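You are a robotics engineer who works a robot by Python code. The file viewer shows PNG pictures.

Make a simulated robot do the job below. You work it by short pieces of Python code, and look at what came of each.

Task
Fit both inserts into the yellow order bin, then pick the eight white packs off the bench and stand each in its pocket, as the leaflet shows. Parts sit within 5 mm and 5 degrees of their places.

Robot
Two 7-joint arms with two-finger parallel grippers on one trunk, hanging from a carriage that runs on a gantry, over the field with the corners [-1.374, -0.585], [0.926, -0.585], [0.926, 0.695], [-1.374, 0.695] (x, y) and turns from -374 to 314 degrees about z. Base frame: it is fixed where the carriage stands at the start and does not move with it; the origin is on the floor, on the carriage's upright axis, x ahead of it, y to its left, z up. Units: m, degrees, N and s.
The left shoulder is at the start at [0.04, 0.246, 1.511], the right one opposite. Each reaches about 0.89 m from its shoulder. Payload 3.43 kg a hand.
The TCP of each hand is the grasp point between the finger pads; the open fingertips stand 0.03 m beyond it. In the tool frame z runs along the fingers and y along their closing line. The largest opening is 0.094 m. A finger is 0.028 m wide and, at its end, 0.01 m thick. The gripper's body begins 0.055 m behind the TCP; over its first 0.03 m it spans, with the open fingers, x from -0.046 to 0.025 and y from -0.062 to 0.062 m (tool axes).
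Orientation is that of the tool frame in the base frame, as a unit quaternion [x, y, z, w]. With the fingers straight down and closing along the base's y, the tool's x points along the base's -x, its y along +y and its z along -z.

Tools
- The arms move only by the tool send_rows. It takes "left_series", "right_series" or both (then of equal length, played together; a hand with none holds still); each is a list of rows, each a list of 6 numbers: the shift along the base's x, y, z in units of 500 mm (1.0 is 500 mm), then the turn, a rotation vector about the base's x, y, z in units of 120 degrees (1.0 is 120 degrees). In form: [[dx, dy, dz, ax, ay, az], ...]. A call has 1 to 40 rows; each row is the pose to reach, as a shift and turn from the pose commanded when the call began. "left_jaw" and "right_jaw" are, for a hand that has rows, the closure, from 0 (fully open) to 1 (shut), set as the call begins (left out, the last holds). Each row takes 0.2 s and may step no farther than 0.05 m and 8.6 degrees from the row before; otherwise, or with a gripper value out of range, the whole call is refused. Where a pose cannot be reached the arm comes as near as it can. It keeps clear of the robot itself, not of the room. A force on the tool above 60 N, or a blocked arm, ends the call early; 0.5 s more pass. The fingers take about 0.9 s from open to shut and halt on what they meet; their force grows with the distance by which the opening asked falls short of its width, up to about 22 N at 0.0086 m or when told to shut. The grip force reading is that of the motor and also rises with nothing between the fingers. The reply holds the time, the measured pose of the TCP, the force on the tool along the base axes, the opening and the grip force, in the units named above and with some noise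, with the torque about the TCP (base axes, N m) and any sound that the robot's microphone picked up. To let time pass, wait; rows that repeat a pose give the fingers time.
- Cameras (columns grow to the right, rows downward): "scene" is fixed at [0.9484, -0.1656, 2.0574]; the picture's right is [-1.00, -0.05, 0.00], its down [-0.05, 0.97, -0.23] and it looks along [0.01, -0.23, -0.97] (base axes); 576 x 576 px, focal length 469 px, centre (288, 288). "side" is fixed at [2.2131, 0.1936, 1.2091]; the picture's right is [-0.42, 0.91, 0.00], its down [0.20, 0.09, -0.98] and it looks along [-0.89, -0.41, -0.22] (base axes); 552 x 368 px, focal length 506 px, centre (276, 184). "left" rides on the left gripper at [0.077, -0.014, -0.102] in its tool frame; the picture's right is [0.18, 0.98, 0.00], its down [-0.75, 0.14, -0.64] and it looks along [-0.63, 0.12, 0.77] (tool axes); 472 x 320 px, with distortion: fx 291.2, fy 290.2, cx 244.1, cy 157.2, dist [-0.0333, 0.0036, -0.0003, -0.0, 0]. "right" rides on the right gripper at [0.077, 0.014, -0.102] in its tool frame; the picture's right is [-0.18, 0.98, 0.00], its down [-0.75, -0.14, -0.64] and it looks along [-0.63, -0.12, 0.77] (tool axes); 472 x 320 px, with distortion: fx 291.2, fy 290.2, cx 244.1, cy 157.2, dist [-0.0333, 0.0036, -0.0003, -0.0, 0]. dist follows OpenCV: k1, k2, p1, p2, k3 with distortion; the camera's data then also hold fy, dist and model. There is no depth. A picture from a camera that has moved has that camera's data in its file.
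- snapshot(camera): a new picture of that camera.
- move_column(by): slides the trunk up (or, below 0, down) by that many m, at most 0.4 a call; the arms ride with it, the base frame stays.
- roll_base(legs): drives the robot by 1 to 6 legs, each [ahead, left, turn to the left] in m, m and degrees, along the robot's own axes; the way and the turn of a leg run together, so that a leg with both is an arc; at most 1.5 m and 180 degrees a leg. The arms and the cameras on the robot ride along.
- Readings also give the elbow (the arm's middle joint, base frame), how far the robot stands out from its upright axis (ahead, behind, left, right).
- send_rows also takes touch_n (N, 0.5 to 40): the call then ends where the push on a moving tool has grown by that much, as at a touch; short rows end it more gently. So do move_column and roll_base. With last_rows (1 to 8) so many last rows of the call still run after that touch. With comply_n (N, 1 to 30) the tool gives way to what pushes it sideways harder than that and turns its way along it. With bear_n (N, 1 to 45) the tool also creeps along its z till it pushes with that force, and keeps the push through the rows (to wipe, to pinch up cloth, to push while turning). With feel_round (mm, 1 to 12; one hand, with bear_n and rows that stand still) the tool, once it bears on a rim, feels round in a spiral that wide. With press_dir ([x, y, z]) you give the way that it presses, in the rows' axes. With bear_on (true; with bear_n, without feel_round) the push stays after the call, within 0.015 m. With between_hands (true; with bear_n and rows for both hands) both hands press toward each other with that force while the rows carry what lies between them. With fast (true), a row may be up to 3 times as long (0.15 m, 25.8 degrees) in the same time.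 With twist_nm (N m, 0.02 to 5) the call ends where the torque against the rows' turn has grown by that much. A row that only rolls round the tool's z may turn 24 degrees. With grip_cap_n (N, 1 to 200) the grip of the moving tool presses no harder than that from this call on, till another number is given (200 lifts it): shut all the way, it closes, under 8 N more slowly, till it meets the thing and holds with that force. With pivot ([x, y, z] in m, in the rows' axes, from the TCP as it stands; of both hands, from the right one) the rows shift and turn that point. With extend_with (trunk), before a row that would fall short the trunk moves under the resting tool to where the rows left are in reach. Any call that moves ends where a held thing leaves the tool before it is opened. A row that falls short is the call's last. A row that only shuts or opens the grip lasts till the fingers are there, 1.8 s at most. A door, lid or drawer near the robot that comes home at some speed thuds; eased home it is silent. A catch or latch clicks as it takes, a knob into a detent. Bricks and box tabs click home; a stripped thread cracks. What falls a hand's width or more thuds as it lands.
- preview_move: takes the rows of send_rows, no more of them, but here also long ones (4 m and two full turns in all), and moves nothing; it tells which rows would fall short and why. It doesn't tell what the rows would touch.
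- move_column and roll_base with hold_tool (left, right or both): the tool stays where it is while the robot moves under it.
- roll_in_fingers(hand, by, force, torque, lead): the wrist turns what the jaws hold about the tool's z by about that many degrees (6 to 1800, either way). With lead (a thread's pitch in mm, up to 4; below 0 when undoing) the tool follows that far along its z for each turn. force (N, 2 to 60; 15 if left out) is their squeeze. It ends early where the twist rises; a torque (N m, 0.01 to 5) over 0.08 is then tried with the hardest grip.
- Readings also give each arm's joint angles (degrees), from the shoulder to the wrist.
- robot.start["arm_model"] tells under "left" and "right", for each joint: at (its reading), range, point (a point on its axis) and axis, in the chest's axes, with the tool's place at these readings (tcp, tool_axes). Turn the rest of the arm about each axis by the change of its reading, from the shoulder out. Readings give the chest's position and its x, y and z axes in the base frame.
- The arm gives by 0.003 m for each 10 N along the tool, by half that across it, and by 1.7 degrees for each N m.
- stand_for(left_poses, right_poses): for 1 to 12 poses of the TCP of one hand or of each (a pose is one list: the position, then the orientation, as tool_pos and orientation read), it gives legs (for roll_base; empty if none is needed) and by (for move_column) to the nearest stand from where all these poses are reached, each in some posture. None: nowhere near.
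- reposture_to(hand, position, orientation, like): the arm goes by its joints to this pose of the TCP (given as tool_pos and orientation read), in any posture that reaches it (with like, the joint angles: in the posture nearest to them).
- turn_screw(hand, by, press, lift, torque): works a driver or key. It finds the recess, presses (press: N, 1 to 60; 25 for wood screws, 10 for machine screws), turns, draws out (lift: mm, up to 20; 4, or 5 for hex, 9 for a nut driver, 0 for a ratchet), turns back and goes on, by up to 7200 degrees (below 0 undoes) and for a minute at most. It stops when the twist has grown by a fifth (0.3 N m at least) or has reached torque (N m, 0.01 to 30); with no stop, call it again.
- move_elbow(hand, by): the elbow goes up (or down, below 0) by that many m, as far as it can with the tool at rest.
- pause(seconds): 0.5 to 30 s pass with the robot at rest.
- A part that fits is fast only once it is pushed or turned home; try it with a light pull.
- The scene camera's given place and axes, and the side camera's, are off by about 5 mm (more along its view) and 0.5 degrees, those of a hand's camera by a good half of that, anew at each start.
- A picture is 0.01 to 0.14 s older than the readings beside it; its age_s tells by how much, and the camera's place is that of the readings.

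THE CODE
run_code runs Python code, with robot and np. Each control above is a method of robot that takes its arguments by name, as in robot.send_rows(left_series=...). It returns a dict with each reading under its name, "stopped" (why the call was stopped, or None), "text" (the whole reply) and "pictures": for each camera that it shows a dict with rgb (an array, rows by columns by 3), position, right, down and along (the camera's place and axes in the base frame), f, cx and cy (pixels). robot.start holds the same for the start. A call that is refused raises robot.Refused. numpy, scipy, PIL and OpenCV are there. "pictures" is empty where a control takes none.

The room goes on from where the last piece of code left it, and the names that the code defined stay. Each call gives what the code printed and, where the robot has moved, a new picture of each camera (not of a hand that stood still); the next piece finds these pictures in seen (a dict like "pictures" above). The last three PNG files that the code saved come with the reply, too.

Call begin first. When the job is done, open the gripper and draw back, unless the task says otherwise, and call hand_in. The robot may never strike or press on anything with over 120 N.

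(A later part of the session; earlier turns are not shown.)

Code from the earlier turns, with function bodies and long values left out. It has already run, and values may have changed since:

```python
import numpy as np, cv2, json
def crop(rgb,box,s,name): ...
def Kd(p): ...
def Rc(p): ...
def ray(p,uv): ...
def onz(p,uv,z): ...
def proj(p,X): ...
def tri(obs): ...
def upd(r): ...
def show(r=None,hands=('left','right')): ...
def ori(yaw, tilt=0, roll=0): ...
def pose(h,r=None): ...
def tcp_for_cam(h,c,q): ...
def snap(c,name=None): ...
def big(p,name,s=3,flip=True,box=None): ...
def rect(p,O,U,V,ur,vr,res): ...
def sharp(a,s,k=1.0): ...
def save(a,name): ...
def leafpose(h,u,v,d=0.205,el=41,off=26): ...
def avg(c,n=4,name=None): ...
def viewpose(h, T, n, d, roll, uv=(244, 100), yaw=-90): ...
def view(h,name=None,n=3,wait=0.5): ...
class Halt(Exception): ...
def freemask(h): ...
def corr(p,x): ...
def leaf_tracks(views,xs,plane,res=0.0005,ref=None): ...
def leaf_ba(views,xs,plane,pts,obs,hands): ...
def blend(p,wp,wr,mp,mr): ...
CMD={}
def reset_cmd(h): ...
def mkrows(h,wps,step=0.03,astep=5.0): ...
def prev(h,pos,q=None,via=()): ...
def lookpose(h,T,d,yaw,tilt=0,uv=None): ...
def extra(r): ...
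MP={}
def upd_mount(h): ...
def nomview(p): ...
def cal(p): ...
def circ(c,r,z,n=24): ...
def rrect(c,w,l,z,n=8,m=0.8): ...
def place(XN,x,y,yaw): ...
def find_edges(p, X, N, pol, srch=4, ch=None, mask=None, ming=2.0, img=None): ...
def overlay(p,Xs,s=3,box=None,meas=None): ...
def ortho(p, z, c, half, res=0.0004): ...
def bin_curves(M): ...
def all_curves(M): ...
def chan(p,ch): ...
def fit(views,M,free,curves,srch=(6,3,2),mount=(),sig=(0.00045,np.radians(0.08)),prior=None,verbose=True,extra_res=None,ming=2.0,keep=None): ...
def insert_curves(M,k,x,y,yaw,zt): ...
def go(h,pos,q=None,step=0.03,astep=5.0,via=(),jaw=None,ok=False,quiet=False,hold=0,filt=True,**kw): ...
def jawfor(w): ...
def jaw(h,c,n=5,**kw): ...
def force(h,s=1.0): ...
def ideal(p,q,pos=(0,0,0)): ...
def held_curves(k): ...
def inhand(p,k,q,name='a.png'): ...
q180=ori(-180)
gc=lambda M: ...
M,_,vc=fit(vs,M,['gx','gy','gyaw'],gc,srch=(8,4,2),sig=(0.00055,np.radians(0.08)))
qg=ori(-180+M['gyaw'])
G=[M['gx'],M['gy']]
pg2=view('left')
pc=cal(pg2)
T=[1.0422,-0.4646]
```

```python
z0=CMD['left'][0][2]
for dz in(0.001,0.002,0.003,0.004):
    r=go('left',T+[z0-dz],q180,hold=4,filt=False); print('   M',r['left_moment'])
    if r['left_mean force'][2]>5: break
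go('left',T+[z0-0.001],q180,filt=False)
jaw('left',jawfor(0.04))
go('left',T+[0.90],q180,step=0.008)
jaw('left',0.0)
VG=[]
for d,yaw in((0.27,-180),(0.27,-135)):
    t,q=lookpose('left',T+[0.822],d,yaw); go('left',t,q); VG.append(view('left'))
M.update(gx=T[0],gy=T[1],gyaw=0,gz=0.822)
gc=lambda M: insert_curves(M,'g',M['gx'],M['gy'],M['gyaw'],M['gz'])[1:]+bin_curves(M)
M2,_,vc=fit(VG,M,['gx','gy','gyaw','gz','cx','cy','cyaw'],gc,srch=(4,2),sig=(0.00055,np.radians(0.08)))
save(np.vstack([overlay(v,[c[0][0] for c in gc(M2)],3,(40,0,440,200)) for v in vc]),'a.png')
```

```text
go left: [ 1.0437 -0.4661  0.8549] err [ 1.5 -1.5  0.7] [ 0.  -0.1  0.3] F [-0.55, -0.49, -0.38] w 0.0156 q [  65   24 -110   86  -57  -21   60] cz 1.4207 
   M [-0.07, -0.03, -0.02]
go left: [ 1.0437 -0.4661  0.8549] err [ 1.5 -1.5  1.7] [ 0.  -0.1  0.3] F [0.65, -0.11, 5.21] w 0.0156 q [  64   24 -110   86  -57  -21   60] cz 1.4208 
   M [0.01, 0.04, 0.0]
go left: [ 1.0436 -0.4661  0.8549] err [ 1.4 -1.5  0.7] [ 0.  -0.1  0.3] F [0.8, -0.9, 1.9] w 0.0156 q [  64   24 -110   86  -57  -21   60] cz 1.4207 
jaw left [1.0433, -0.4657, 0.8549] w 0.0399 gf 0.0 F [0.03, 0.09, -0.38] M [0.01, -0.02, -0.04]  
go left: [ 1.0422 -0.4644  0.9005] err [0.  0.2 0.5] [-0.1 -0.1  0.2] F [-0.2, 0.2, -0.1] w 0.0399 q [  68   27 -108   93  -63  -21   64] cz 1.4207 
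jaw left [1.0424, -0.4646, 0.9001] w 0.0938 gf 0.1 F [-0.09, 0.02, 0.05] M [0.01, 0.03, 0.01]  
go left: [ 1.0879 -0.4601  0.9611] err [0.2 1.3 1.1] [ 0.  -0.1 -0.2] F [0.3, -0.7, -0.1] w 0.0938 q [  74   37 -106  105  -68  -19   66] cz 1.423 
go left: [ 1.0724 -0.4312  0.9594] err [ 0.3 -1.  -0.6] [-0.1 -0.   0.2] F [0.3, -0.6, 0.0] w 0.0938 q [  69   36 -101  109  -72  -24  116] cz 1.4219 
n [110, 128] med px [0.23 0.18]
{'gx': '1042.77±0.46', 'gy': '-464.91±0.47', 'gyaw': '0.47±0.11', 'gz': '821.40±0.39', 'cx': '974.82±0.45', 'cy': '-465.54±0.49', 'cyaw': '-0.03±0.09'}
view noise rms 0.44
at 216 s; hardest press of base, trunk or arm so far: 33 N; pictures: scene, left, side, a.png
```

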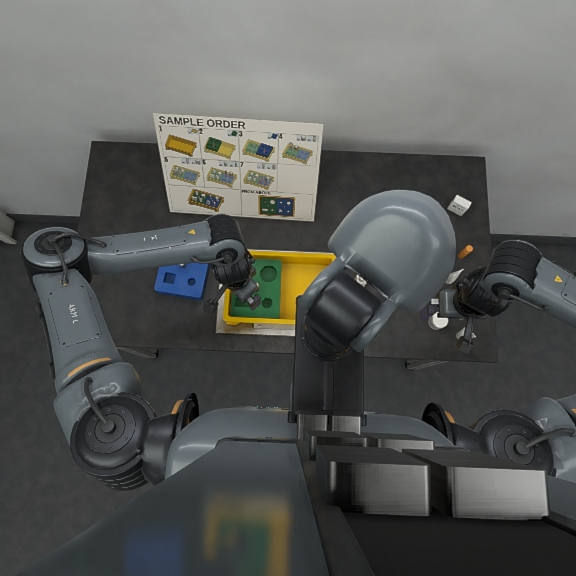

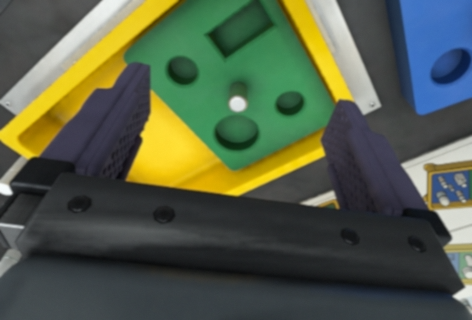

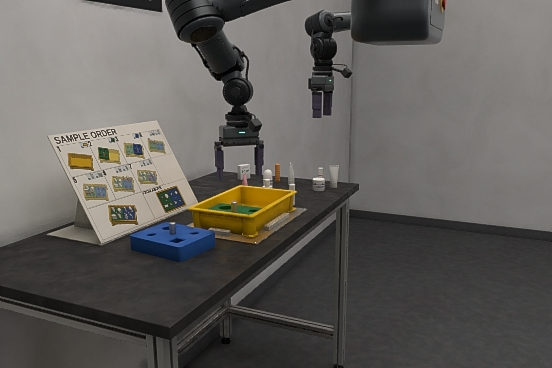

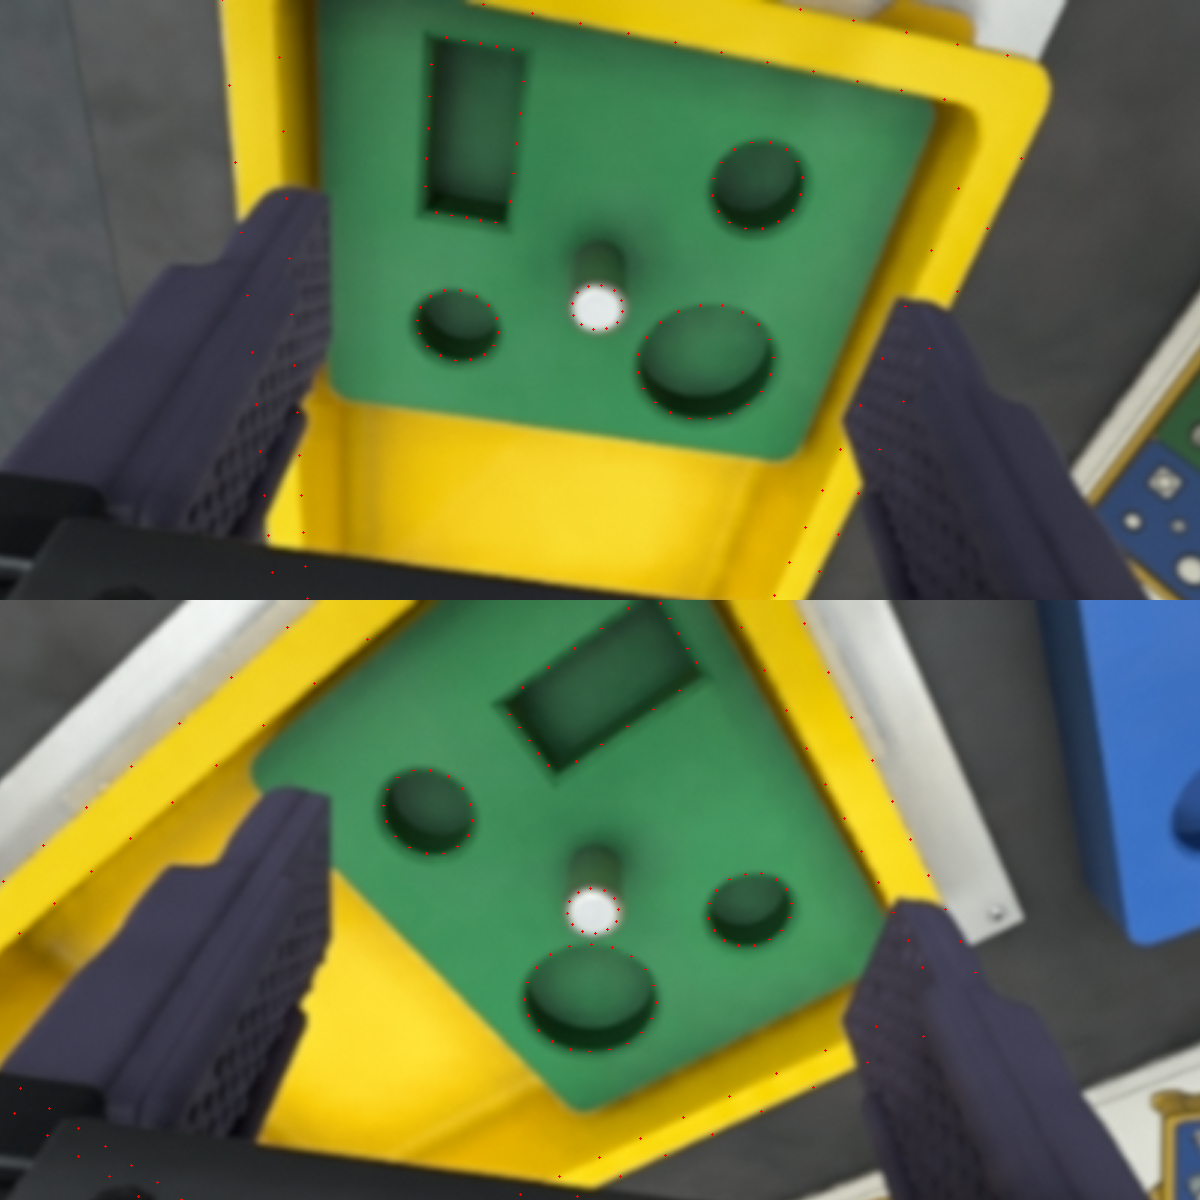

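```python
M.update({k:M2[k] for k in('gx','gy','gyaw','gz')})
B=[M['bx'],M['by']]; qb=ori(-180+M['byaw'])
go('left',B+[0.95],qb,jaw=jawfor(0.04))
for z in(0.91,0.89,0.87): go('left',B+[z],qb,step=0.015)
go('left',B+[0.848],qb,step=0.003,touch_n=4)
jaw('left',1.0,8)
for z in (0.854,0.875):
    go('left',B+[z],qb,step=0.003); force('left',1.5)
    pg=view('left'); H,v=inhand(pg,'b',q180)
```

```text
go left: [ 1.2478 -0.5212  0.9505] err [-0.9 -0.7  0.5] [-0.1 -0.2 -0.3] F [-0.5, 0.0, 0.2] w 0.0403 q [  78   51 -110   92  -60   -9   32] cz 1.4222 
go left: [ 1.2484 -0.5206  0.9082] err [-0.3 -0.1 -1.8] [-0.1 -0.1 -0.2] F [0.0, -0.3, 0.5] w 0.0403 q [  73   48 -111   86  -56   -9   30] cz 1.422 
go left: [ 1.2483 -0.5196  0.889 ] err [-0.4  0.9 -1. ] [-0.1 -0.1 -0.2] F [-0.7, -0.5, 0.2] w 0.0403 q [  71   47 -111   83  -54   -9   28] cz 1.422 
go left: [ 1.2473 -0.5204  0.8711] err [-1.4  0.1  1.1] [-0.1 -0.1 -0.2] F [0.4, -0.2, 0.6] w 0.0403 q [  68   45 -111   80  -52   -9   27] cz 1.422 
go left: [ 1.2494 -0.5215  0.848 ] err [ 0.7 -1.   0. ] [-0.1 -0.1 -0.2] F [-0.2, 0.1, 0.0] w 0.0403 q [  66   43 -112   76  -49   -9   26] cz 1.422 
jaw left [1.2495, -0.5216, 0.8481] w 0.0156 gf 21.8 F [0.0, 0.1, 0.28] M [-0.04, -0.14, 0.0]  
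go left: [ 1.2483 -0.5204  0.8524] err [-0.4  0.1 -1.6] [-0.1 -0.1 -0.2] F [0.3, -0.8, -2.9] w 0.0156 q [  66   44 -111   77  -50   -9   26] cz 1.422 
F [-0.05, -0.08, -2.74] M [-0.01, 0.01, 0.0] w 0.0156 
n [62] med px [0.13]
{'x': '0.09±0.09', 'y': '-0.06±0.09', 'z': '-32.42±0.12', 'yaw': '0.32±0.08', 't_x': '-0.19±0.13', 't_y': '-0.24±0.21'}
view noise rms 0.0
go left: [ 1.2494 -0.5203  0.8745] err [ 0.7  0.2 -0.5] [-0.2 -0.1 -0.2] F [-0.5, 1.3, -3.7] w 0.0156 q [  68   46 -110   81  -52  -10   27] cz 1.422 
F [-0.08, -0.08, -2.87] M [-0.03, 0.02, -0.04] w 0.0156 
n [62] med px [0.14]
{'x': '0.10±0.09', 'y': '-0.06±0.09', 'z': '-32.42±0.12', 'yaw': '0.33±0.08', 't_x': '-0.21±0.14', 't_y': '-0.20±0.21'}
view noise rms 0.0
at 233 s; hardest press of base, trunk or arm so far: 33 N; pictures: scene, left, side
```

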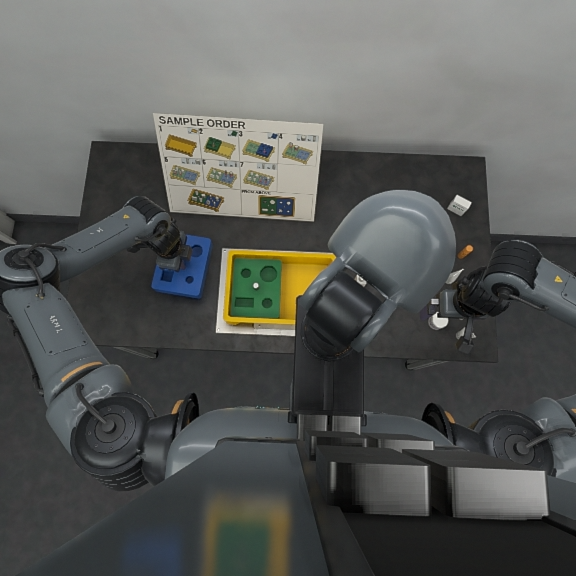

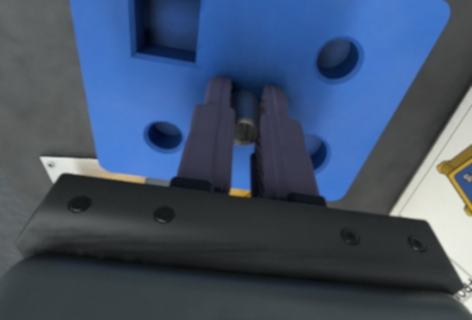

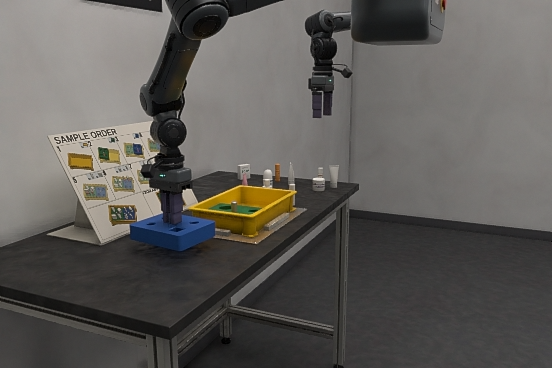

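```python
T=[0.9074,-0.4648]; qq=ori(-180.2)
go('left',B+[0.938],qb,step=0.004)
prev('left',T+[0.855],qq,via=[(T+[0.938],qq)])
go('left',T+[0.938],qq,step=0.011,astep=2)
pg=view('left'); H,v=inhand(pg,'b',q180)
for z in (0.925,0.917): go('left',T+[z],qq,step=0.003,touch_n=4)
for z in (0.90,0.892): go('left',T+[z],qq,step=0.002,touch_n=4)
pg2=view('left'); pc=cal(pg2); save(overlay(pc,[c[0][0] for c in bin_curves(M)],3,(0,0,472,240)),'a.png')
```

```text
go left: [ 1.2487 -0.5206  0.9387] err [ 0.  -0.1  0.7] [-0.1 -0.1 -0.2] F [-0.4, 0.6, -3.1] w 0.0156 q [  75   51 -109   90  -60  -10   31] cz 1.4225 
every row is in reach
go left: [ 0.9078 -0.4641  0.9376] err [ 0.4  0.7 -0.4] [-0.2  0.2 -0.1] F [0.6, 0.4, -2.8] w 0.0156 q [  69    8 -103   84  -72  -19   75] cz 1.4226 
n [62] med px [0.14]
{'x': '0.13±0.10', 'y': '-0.04±0.09', 'z': '-32.44±0.12', 'yaw': '0.35±0.09', 't_x': '-0.25±0.14', 't_y': '-0.22±0.21'}
view noise rms 0.0
go left: [ 0.9066 -0.4635  0.9247] err [-0.8  1.3 -0.3] [-0.2  0.2 -0.1] F [-0.4, 0.2, -3.7] w 0.0156 q [  68    7 -104   82  -70  -19   74] cz 1.4227 
go left: [ 0.9075 -0.4648  0.9173] err [0.1 0.  0.3] [-0.2  0.2 -0.1] F [0.6, 0.2, -3.2] w 0.0156 q [  68    7 -105   81  -69  -19   73] cz 1.4227 
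go left: [ 0.9092 -0.4644  0.8999] err [ 1.8  0.4 -0.1] [0.2 0.2 0.1] F [0.8, -0.2, -3.3] w 0.0156 q [  66    6 -106   78  -67  -19   71] cz 1.4227 
go left: [ 0.9073 -0.4655  0.8919] err [-0.1 -0.7 -0.1] [0.2 0.2 0.1] F [0.4, 0.3, -3.0] w 0.0156 q [  65    6 -106   76  -66  -19   70] cz 1.4227
at 250 s; hardest press of base, trunk or arm so far: 33 N; pictures: scene, left, side, a.png
```

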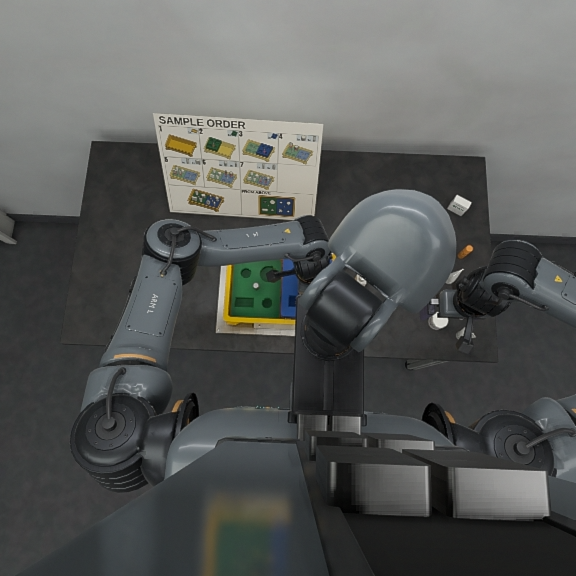

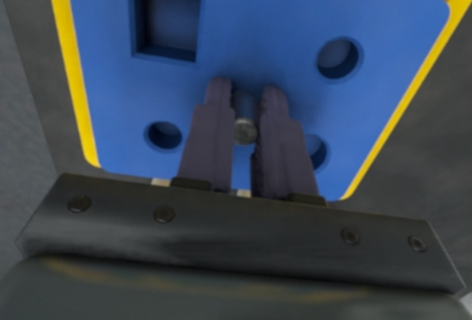

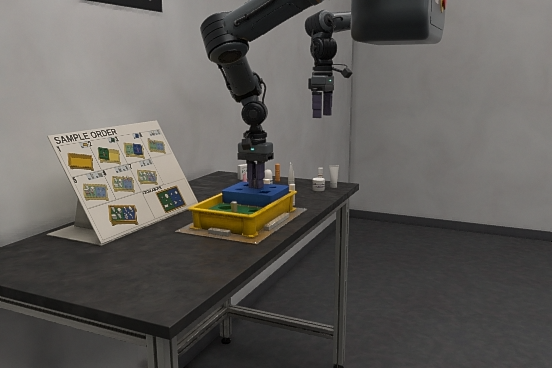

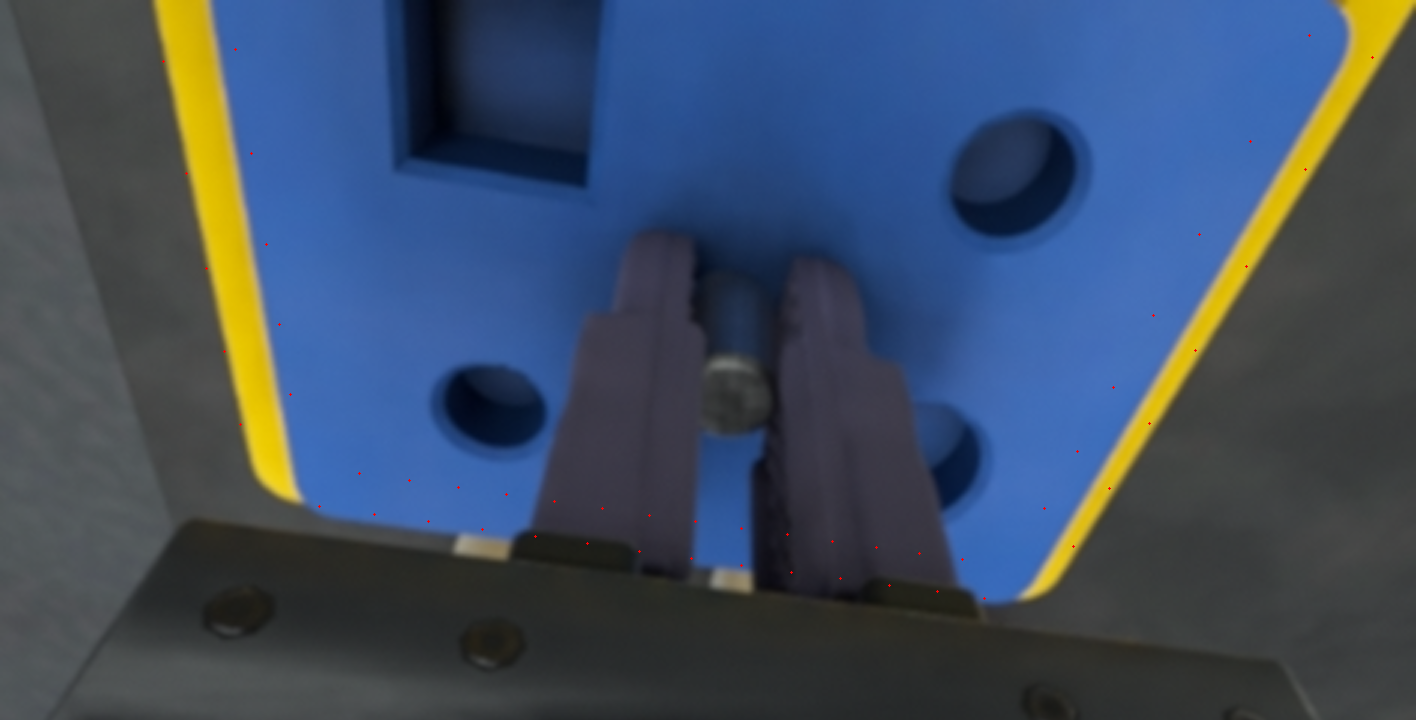

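```python
for z in (0.882,0.872): go('left',T+[z],qq,step=0.001,touch_n=4)
T=[0.9078,-0.4650]
go('left',T+[0.862],qq,step=0.001,touch_n=4)
r=go('left',T+[0.845],qq,step=0.001,touch_n=5,ok=True); force('left')
```

```text
go left: [ 0.9083 -0.4651  0.881 ] err [ 0.9 -0.3 -1. ] [0.2 0.2 0.1] F [0.4, -0.5, -2.1] w 0.0156 q [  64    5 -107   75  -65  -19   69] cz 1.4227 
go left: [ 0.9075 -0.4655  0.8718] err [ 0.1 -0.7 -0.2] [ 0.2  0.2 -0. ] F [-0.1, 0.2, -2.8] w 0.0156 q [  64    5 -107   73  -64  -20   68] cz 1.4227 
go left: [ 0.9074 -0.465   0.8633] err [-0.4  0.   1.3] [ 0.1 -0.2  0.1] F [0.6, -0.3, -2.7] w 0.0156 q [  63    4 -108   71  -63  -20   67] cz 1.4227 
go left: [ 0.9085 -0.465   0.8543] err [0.7 0.  9.3] [-0.  -0.2  0.1] F [0.4, 0.5, -2.2] w 0.0156 q [  62    4 -108   70  -62  -20   66] cz 1.4226 stopped in row 10 (left hand): the force on the tool changed by as much as 
F [0.15, 0.13, -3.03] M [0.0, -0.02, 0.02] w 0.0156
at 260 s; hardest press of base, trunk or arm so far: 33 N; pictures: scene, left, side
```

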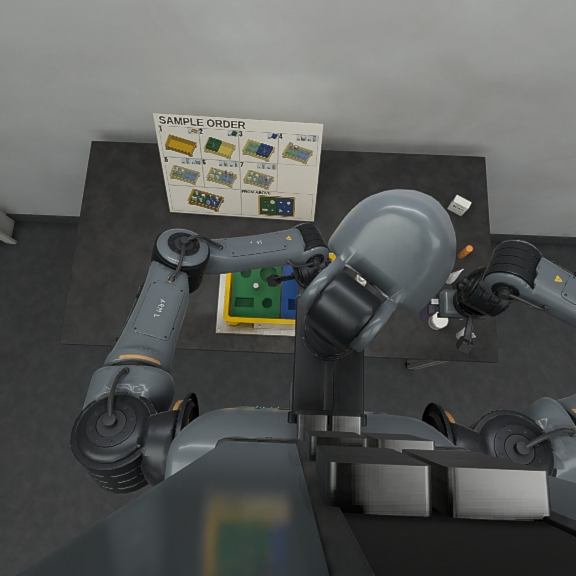

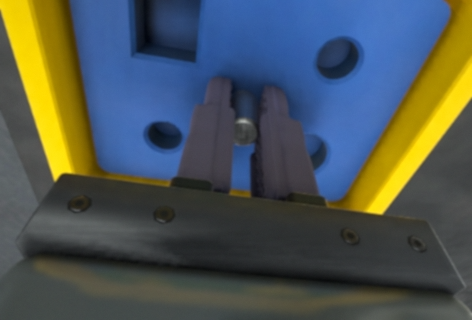

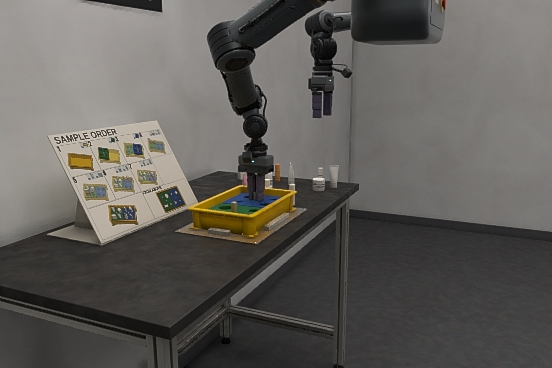

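```python
z0=CMD['left'][0][2]
for dz in(0.001,0.002,0.003,0.004):
    r=go('left',T+[z0-dz],qq,hold=4,filt=False); print('   M',r['left_moment'])
    if r['left_mean force'][2]>3: break
go('left',T+[z0-0.001],qq,filt=False)
jaw('left',jawfor(0.04))
go('left',T+[0.90],qq,step=0.008)
go('left',T+[0.95],qq,jaw=0.0)
VB=[]
for c,d,yaw in((T,0.27,-180),([0.975,-0.465],0.29,-180),(T,0.27,-225),([0.975,-0.465],0.29,-260),([1.042,-0.465],0.27,-240),([1.0,-0.465],0.29,-125)):
    t,q=lookpose('left',c+[0.822],d,yaw); go('left',t,q,astep=6); VB.append(view('left'))
M.update(bx=T[0],by=T[1],byaw=0,bz=0.8214)
fc=lambda M: insert_curves(M,'g',M['gx'],M['gy'],M['gyaw'],M['gz'])[1:]+insert_curves(M,'b',M['bx'],M['by'],M['byaw'],M['bz'])[1:]+bin_curves(M)
M2,_,vc=fit(VB,M,['gx','gy','gyaw','gz','bx','by','byaw','bz','cx','cy','cyaw'],fc,srch=(4,2),sig=(0.00055,np.radians(0.08)))
save(np.vstack([overlay(v,[c[0][0] for c in fc(M2)],3,(20,0,460,200)) for v in (vc[0],vc[3])]),'a.png')
```

```text
go left: [ 0.9083 -0.4651  0.8542] err [ 0.5 -0.1  0.9] [-0.  -0.2  0.1] F [0.14, 0.15, -0.31] w 0.0156 q [  62    4 -108   70  -62  -20   66] cz 1.4227 
   M [0.14, 0.04, -0.01]
go left: [ 0.9083 -0.4651  0.8542] err [ 0.5 -0.1  1.9] [ 0.1 -0.2  0.1] F [1.25, 1.25, 5.57] w 0.0156 q [  62    4 -108   70  -62  -20   66] cz 1.4227 
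   M [0.07, 0.05, -0.04]
go left: [ 0.9083 -0.4651  0.8542] err [ 0.5 -0.1  0.9] [ 0.1 -0.2  0.1] F [1.8, 0.5, 2.8] w 0.0156 q [  62    4 -108   70  -62  -20   66] cz 1.4226 
jaw left [0.9086, -0.4649, 0.8543] w 0.0406 gf 0.0 F [-0.04, 0.01, -0.28] M [-0.04, 0.0, 0.0]  
go left: [ 0.9079 -0.4649  0.8988] err [ 0.1  0.1 -1.2] [-0.  -0.2  0.1] F [0.5, 0.2, -0.4] w 0.0406 q [  65    6 -105   78  -68  -20   71] cz 1.4227 
go left: [ 0.9078 -0.4621  0.95  ] err [0.  2.9 0. ] [-0.1  0.  -0. ] F [0.0, -0.1, -0.8] w 0.094 q [  71    8 -103   86  -73  -18   78] cz 1.4225 
go left: [ 0.9534 -0.4628  0.9621] err [ 0.1 -1.   2.1] [-0.1  0.1  0.1] F [-0.4, 0.1, -0.1] w 0.094 q [  74   15 -106   94  -71  -16   79] cz 1.4229 
go left: [ 1.0299 -0.4622  0.9781] err [ 0.4 -1.7  0.3] [-0.1  0.1  0.1] F [0.3, -0.9, -0.2] w 0.094 q [  78   27 -107  104  -70  -16   75] cz 1.421 
go left: [ 0.9427 -0.4965  0.9601] err [ 0.5 -1.6  0.1] [ 0.1 -0.1 -0. ] F [0.0, 0.7, -1.0] w 0.094 q [  80   10 -113   87  -65   -9   32] cz 1.4228 
go left: [ 0.9887 -0.5176  0.9796] err [-0.2  0.3  1.8] [-0.2 -0.3 -0. ] F [0.3, -0.5, -0.2] w 0.094 q [  87   15 -119   91  -60   -3   -4] cz 1.4212 
go left: [ 1.0671 -0.5028  0.9615] err [-0.4 -0.   1.5] [-0.3 -0.1  0.4] F [0.3, 0.6, 0.9] w 0.094 q [  84   27 -119   97  -59   -9    9] cz 1.4212 
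go left: [ 1.028  -0.4191  0.9784] err [ 0.4 -1.4  0.6] [ 0.1 -0.1  0. ] F [0.3, 0.0, 0.1] w 0.094 q [  75   29 -107  111  -72  -21  136] cz 1.4245 
n [119, 149, 132, 180, 143, 173] med px [0.19 0.21 0.23 0.19 0.22 0.25]
{'gx': '1043.55±0.27', 'gy': '-464.45±0.27', 'gyaw': '0.35±0.08', 'gz': '821.42±0.20', 'bx': '908.60±0.28', 'by': '-464.31±0.28', 'byaw': '0.05±0.07', 'bz': '821.20±0.19', 'cx': '975.95±0.29', 'cy': '-464.70±0.27', 'cyaw': '-0.10±0.06'}
view noise rms 0.63
at 281 s; hardest press of base, trunk or arm so far: 33 N; pictures: scene, left, side, a.png
```

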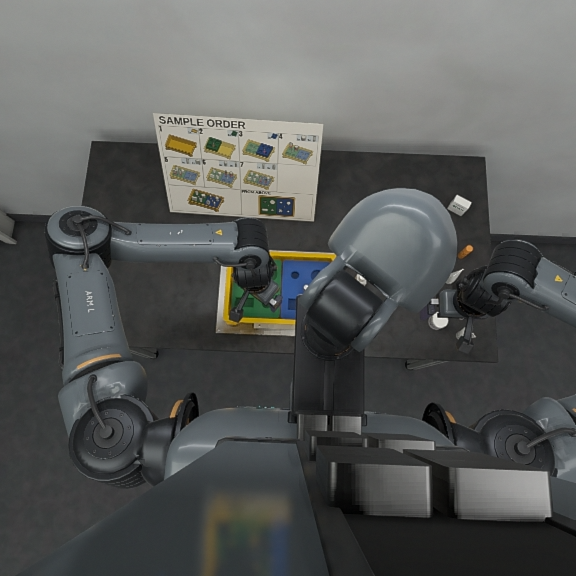

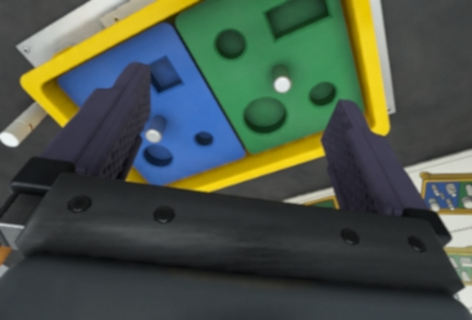

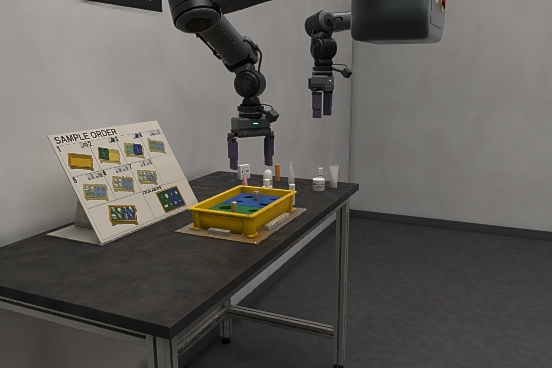

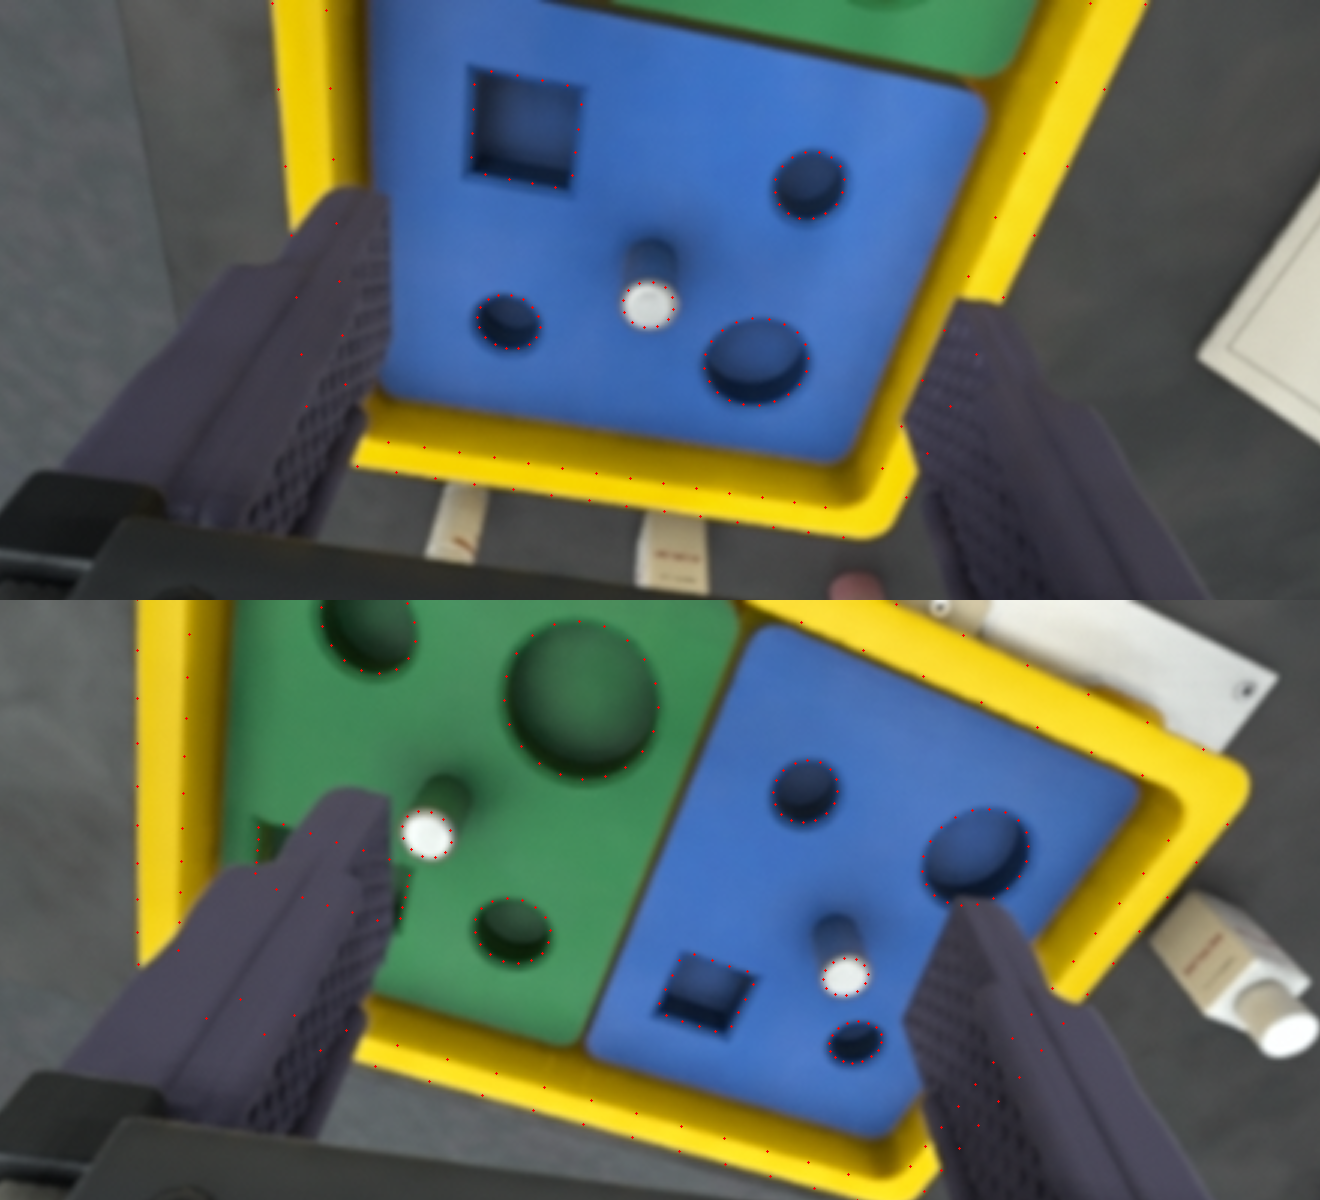

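```python
M.update({k:M2[k] for k in('gx','gy','gyaw','gz','bx','by','byaw','bz','cx','cy','cyaw')})
go('left',[1.36,-0.38,1.05],ori(-150))
reset_cmd('right'); show()
for nm,pp,yaw in [('t1',[1.074,-0.506,0.91],-90),('t1',[1.074,-0.506,0.91],90),('soap',[1.074,-0.424,0.87],-90),('jar',[1.012,-0.506,0.86],0),('box',[0.51,-0.72,0.83],-115),('tube',[0.49,-0.365,0.87],-145),('tube',[0.49,-0.365,0.87],35)]:
    print(nm,yaw,end=': '); prev('right',pp,ori(yaw),via=[([0.7,-0.46,1.0],ori(-45 if yaw>-90 else -90))])
```

```text
go left: [ 1.3615 -0.381   1.0494] err [ 1.5 -1.  -0.6] [0.1 0.3 0. ] F [0.6, 0.0, -0.2] w 0.094 q [  85   88 -106  120  -71  -10   61] cz 1.4233 
t 284.2 stopped None base [0.9171, -0.0686, -89.9] chest [0.9151, -0.0666, 1.4233]
left [1.3615, -0.381, 1.0494] [0.966, 0.259, -0.002, -0.001] F [0.6, 0.0, -0.2] M [0.03, -0.01, 0.0] w 0.094 gf 0.1 q [85.2, 87.5, -106.4, 119.8, -71.4, -10.3, 60.6]
right [0.6061, -0.3666, 1.0784] [0.704, 0.71, -0.002, 0.0] F [-0.4, 0.4, -0.6] M [0.0, 0.01, -0.01] w 0.0938 gf 0.0 q [73.2, 71.8, -88.7, 135.7, -83.3, -14.3, 152.6]
t1 -90: right hand would fall short: row 13 (row 13: the arm would meet the robot's body; short by 0.007 m and 0.0 degrees; the last pose is in reach with the trunk moved by -0.05 m; with extend_with the robot looks for a place from which the rows are in reach)
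t1 90: right hand would fall short: row 23 (row 23: the arm would meet the robot's body; short by 0.008 m and 3.0 degrees; the last pose is in reach with the trunk moved by -0.05 m; with extend_with the robot looks for a place from which the rows are in reach)
soap -90: every row is in reach
jar 0: every row is in reach
box -115: right hand would fall short: row 12, 13 (row 12: joint 3 at its end (1 is at the shoulder); short by 0.025 m and 2.0 degrees; the last pose is in reach with the trunk moved by -0.1 m; with extend_with the robot looks for a place from which the rows are in reach)
tube -145: every row is in reach
tube 35: every row is in reach
at 284 s; hardest press of base, trunk or arm so far: 33 N; pictures: scene, left, side
```

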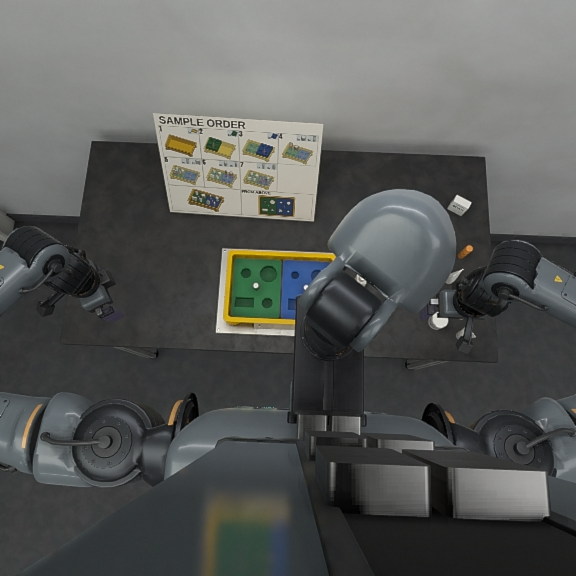

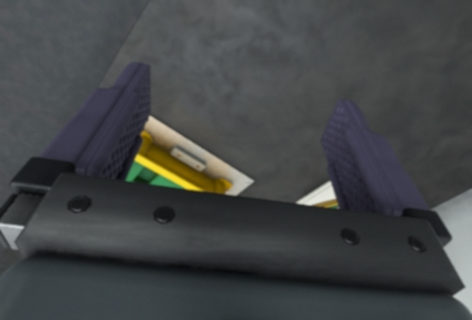

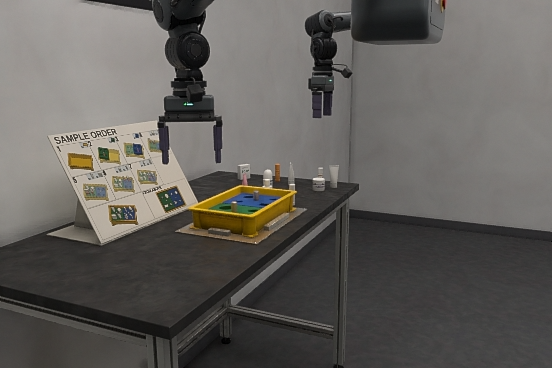

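```python
r=upd(robot.roll_base(legs=[[0,0,22]])); print(r['stopped'],extra(r)); r=upd(robot.move_column(by=-0.04)); show()
for h in('left','right'): reset_cmd(h)
for nm,pp,yaw in [('t1',[1.074,-0.506,0.91],-90),('t1',[1.074,-0.506,0.91],90),('soap',[1.074,-0.424,0.87],-90),('soap',[1.074,-0.424,0.97],90),('jar',[1.012,-0.506,0.86],0),('box',[0.51,-0.72,0.83],-115),('tube',[0.49,-0.365,0.87],-145),('tube',[0.49,-0.365,0.87],35)]:
    print(nm,yaw,end=': '); prev('right',pp,ori(yaw),via=[([0.7,-0.5,1.0],ori(-45 if yaw>-90 else -90))])
```

```text
None []
t 286.7 stopped None base [0.9155, -0.0651, -67.9] chest [0.9153, -0.0671, 1.3833]
left [1.4468, -0.1893, 1.0094] [0.897, 0.441, -0.001, 0.0] F [-0.2, -0.2, 0.3] M [-0.01, 0.04, 0.0] w 0.094 gf 0.0 q [86.6, 87.4, -108.0, 119.8, -71.2, -10.5, 60.8]
right [0.7433, -0.4621, 1.0402] [0.554, 0.833, -0.001, 0.0] F [-0.4, 0.7, 0.3] M [0.02, 0.03, 0.01] w 0.0938 gf 0.1 q [73.4, 71.8, -89.1, 135.6, -83.2, -14.4, 152.5]
t1 -90: right hand would fall short: row 7, 8, 9, 10, 11 (row 7: joint 5, 7 at its end (1 is at the shoulder); short by 0.021 m and 0.0 degrees; another posture of the arm reaches the last pose; with extend_with the robot looks for a place from which the rows are in reach)
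t1 90: every row is in reach
soap -90: right hand would fall short: row 6, 7, 8, 9, 10, 11, 12 (row 6: joint 5, 7 at its end (1 is at the shoulder); short by 0.009 m and 0.0 degrees; another posture of the arm reaches the last pose; with extend_with the robot looks for a place from which the rows are in reach)
soap 90: every row is in reach
jar 0: every row is in reach
box -115: every row is in reach
tube -145: every row is in reach
tube 35: every row is in reach
at 287 s; hardest press of base, trunk or arm so far: 33 N; pictures: scene, right, left, side
```

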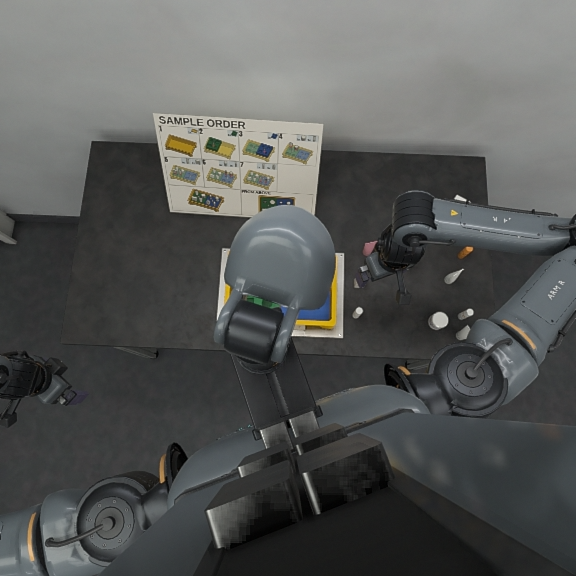

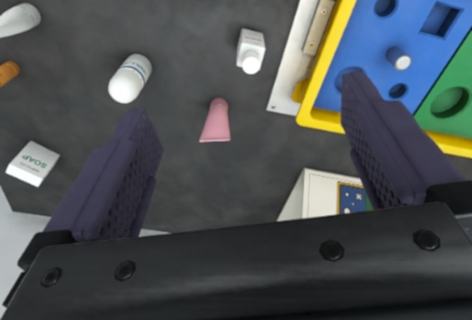

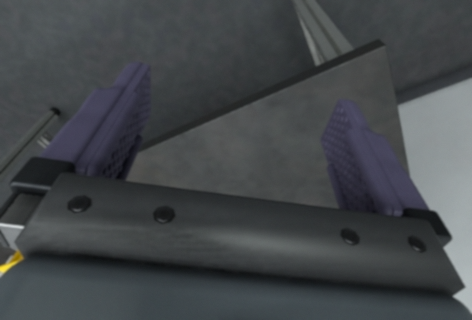

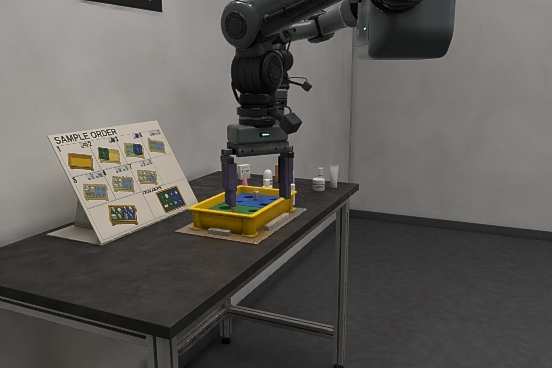

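```python
go('left',[1.53,0.08,1.02],ori(-100))
VR=[]
Bc=[M['bx'],M['by'],0.822]; Gc=[M['gx'],M['gy'],0.822]; Cc=[0.975,-0.465,0.822]
for c,d,yaw,tilt in((Bc,0.28,-45,0),(Bc,0.27,0,0),(Gc,0.27,0,0),(Cc,0.36,0,-10),(Gc,0.24,30,0),(Cc,0.28,60,-15),(Gc,0.27,90,0),(Bc,0.24,90,0),(Cc,0.28,130,0),(Bc,0.27,170,0),(Bc,0.27,120,10),(Bc,0.23,40,0)):
    t,q=lookpose('right',c,d,yaw,tilt); go('right',t,q,astep=6); VR.append(view('right'))
upd_mount('right'); print(MP)
M3,xs,vc=fit(VR,M,['gx','gy','gyaw','gz','bx','by','byaw','bz','cx','cy','cyaw'],fc,srch=(9,5,2),mount=('right',),sig=(0.00055,np.radians(0.08)),prior={'gz':(0.8214,0.0005),'bz':(0.8213,0.0005)})
save(np.vstack([overlay(v,[c[0][0] for c in fc(M3)],3,(20,0,460,220)) for v in (vc[2],vc[7])]),'a.png')
```

```text
go left: [1.5291 0.0794 1.0201] err [-0.9 -0.6  0.1] [-0.2  0.  -0.1] F [0.6, 0.5, -0.2] w 0.094 q [  80  129 -105  114  -66   -3   41] cz 1.3785 
go right: [ 0.8693 -0.4181  0.9615] err [-1.9 -2.6 -1.2] [-0.1  0.  -0. ] F [-0.7, -0.2, 0.4] w 0.0938 q [  78   41 -109  126  -73  -23  150] cz 1.3789 
go right: [ 0.8531 -0.4562  0.9533] err [ 0.5  0.8 -0.7] [0.1 0.1 0. ] F [-0.4, -0.1, -0.3] w 0.0938 q [  82   45 -114  121  -67  -19   96] cz 1.3771 
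go right: [ 0.988  -0.4541  0.9529] err [ 0.4  3.1 -1.1] [ 0.1  0.1 -0.1] F [1.4, 0.3, 0.7] w 0.0938 q [  81   22 -108  105  -71  -13  105] cz 1.3771 
go right: [ 0.912  -0.4503  1.0451] err [-0.7  0.3 -1.1] [ 0.  -0.1  0. ] F [-0.2, 0.1, -0.2] w 0.0938 q [ 104   24 -120  121  -72    3  116] cz 1.3763 
go right: [ 1.0058 -0.482   0.9285] err [ 0.4 -1.2  0.5] [ 0.  -0.1 -0.1] F [-0.2, -0.6, -0.4] w 0.0938 q [  91   14 -126   98  -54   -4   75] cz 1.3728 
go right: [ 0.9575 -0.4812  0.9743] err [ 0.7 -0.8  0.6] [-0.2  0.1 -0.1] F [-0.4, 0.4, 0.6] w 0.0938 q [  99   11 -128  112  -66  -12   60] cz 1.3722 
go right: [ 1.035  -0.5199  0.9539] err [-1.3  0.5 -0.1] [ 0.2 -0.   0.2] F [-0.4, -0.5, 0.6] w 0.0938 q [  95   10 -126   91  -55    5   12] cz 1.3696 
go right: [ 0.9047 -0.5035  0.9287] err [1.  2.  0.7] [ 0.1 -0.1  0.2] F [0.6, -0.3, 0.0] w 0.0938 q [  90   32 -125  108  -57  -10    5] cz 1.3728 
go right: [ 1.0086 -0.5163  0.9636] err [0.6 0.5 0.9] [ 0.1 -0.  -0.2] F [0.1, 0.0, 0.6] w 0.0938 q [  94   16 -123   96  -58    1  -28] cz 1.3728 
go right: [ 0.963  -0.4806  0.9555] err [0.5 0.6 1.5] [-0.1 -0.1 -0.1] F [-1.0, -0.3, -0.3] w 0.0938 q [  95   22 -125  108  -56   -6  -64] cz 1.3712 
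go right: [ 0.941  -0.5355  0.9425] err [-0.3  0.1  0.2] [0.  0.2 0.1] F [-1.2, 0.7, 0.2] w 0.0938 q [  88   24 -119   91  -66    7  -31] cz 1.3712 
go right: [ 0.8791 -0.4836  0.9192] err [ 1.   0.9 -0.1] [-0.3  0.  -0. ] F [0.0, -0.5, -0.3] w 0.0938 q [  78   40 -112  111  -65  -19   51] cz 1.3742 
{'left': array([ 0.0777, -0.0144, -0.1013]), 'right': array([ 0.0773,  0.0149, -0.1014])}
n [164, 164, 130, 223, 130, 165, 176, 171, 189, 134, 187, 133] med px [0.17 0.21 0.22 0.23 0.21 0.2  0.17 0.21 0.16 0.18 0.17 0.18]
{'gx': '1043.18±0.22', 'gy': '-464.58±0.32', 'gyaw': '0.31±0.15', 'gz': '821.51±0.11', 'bx': '908.42±0.22', 'by': '-464.29±0.24', 'byaw': '0.02±0.15', 'bz': '821.32±0.10', 'cx': '976.20±0.22', 'cy': '-464.62±0.23', 'cyaw': '-0.04±0.15'}
right [ 0.0004 -2.484   4.2579] [-0.0846  0.1042 -0.0224] ± [0.4  0.27 0.19 0.04 0.1  0.12]
view noise rms 0.45
at 316 s; hardest press of base, trunk or arm so far: 33 N; pictures: scene, right, left, side, a.png
```

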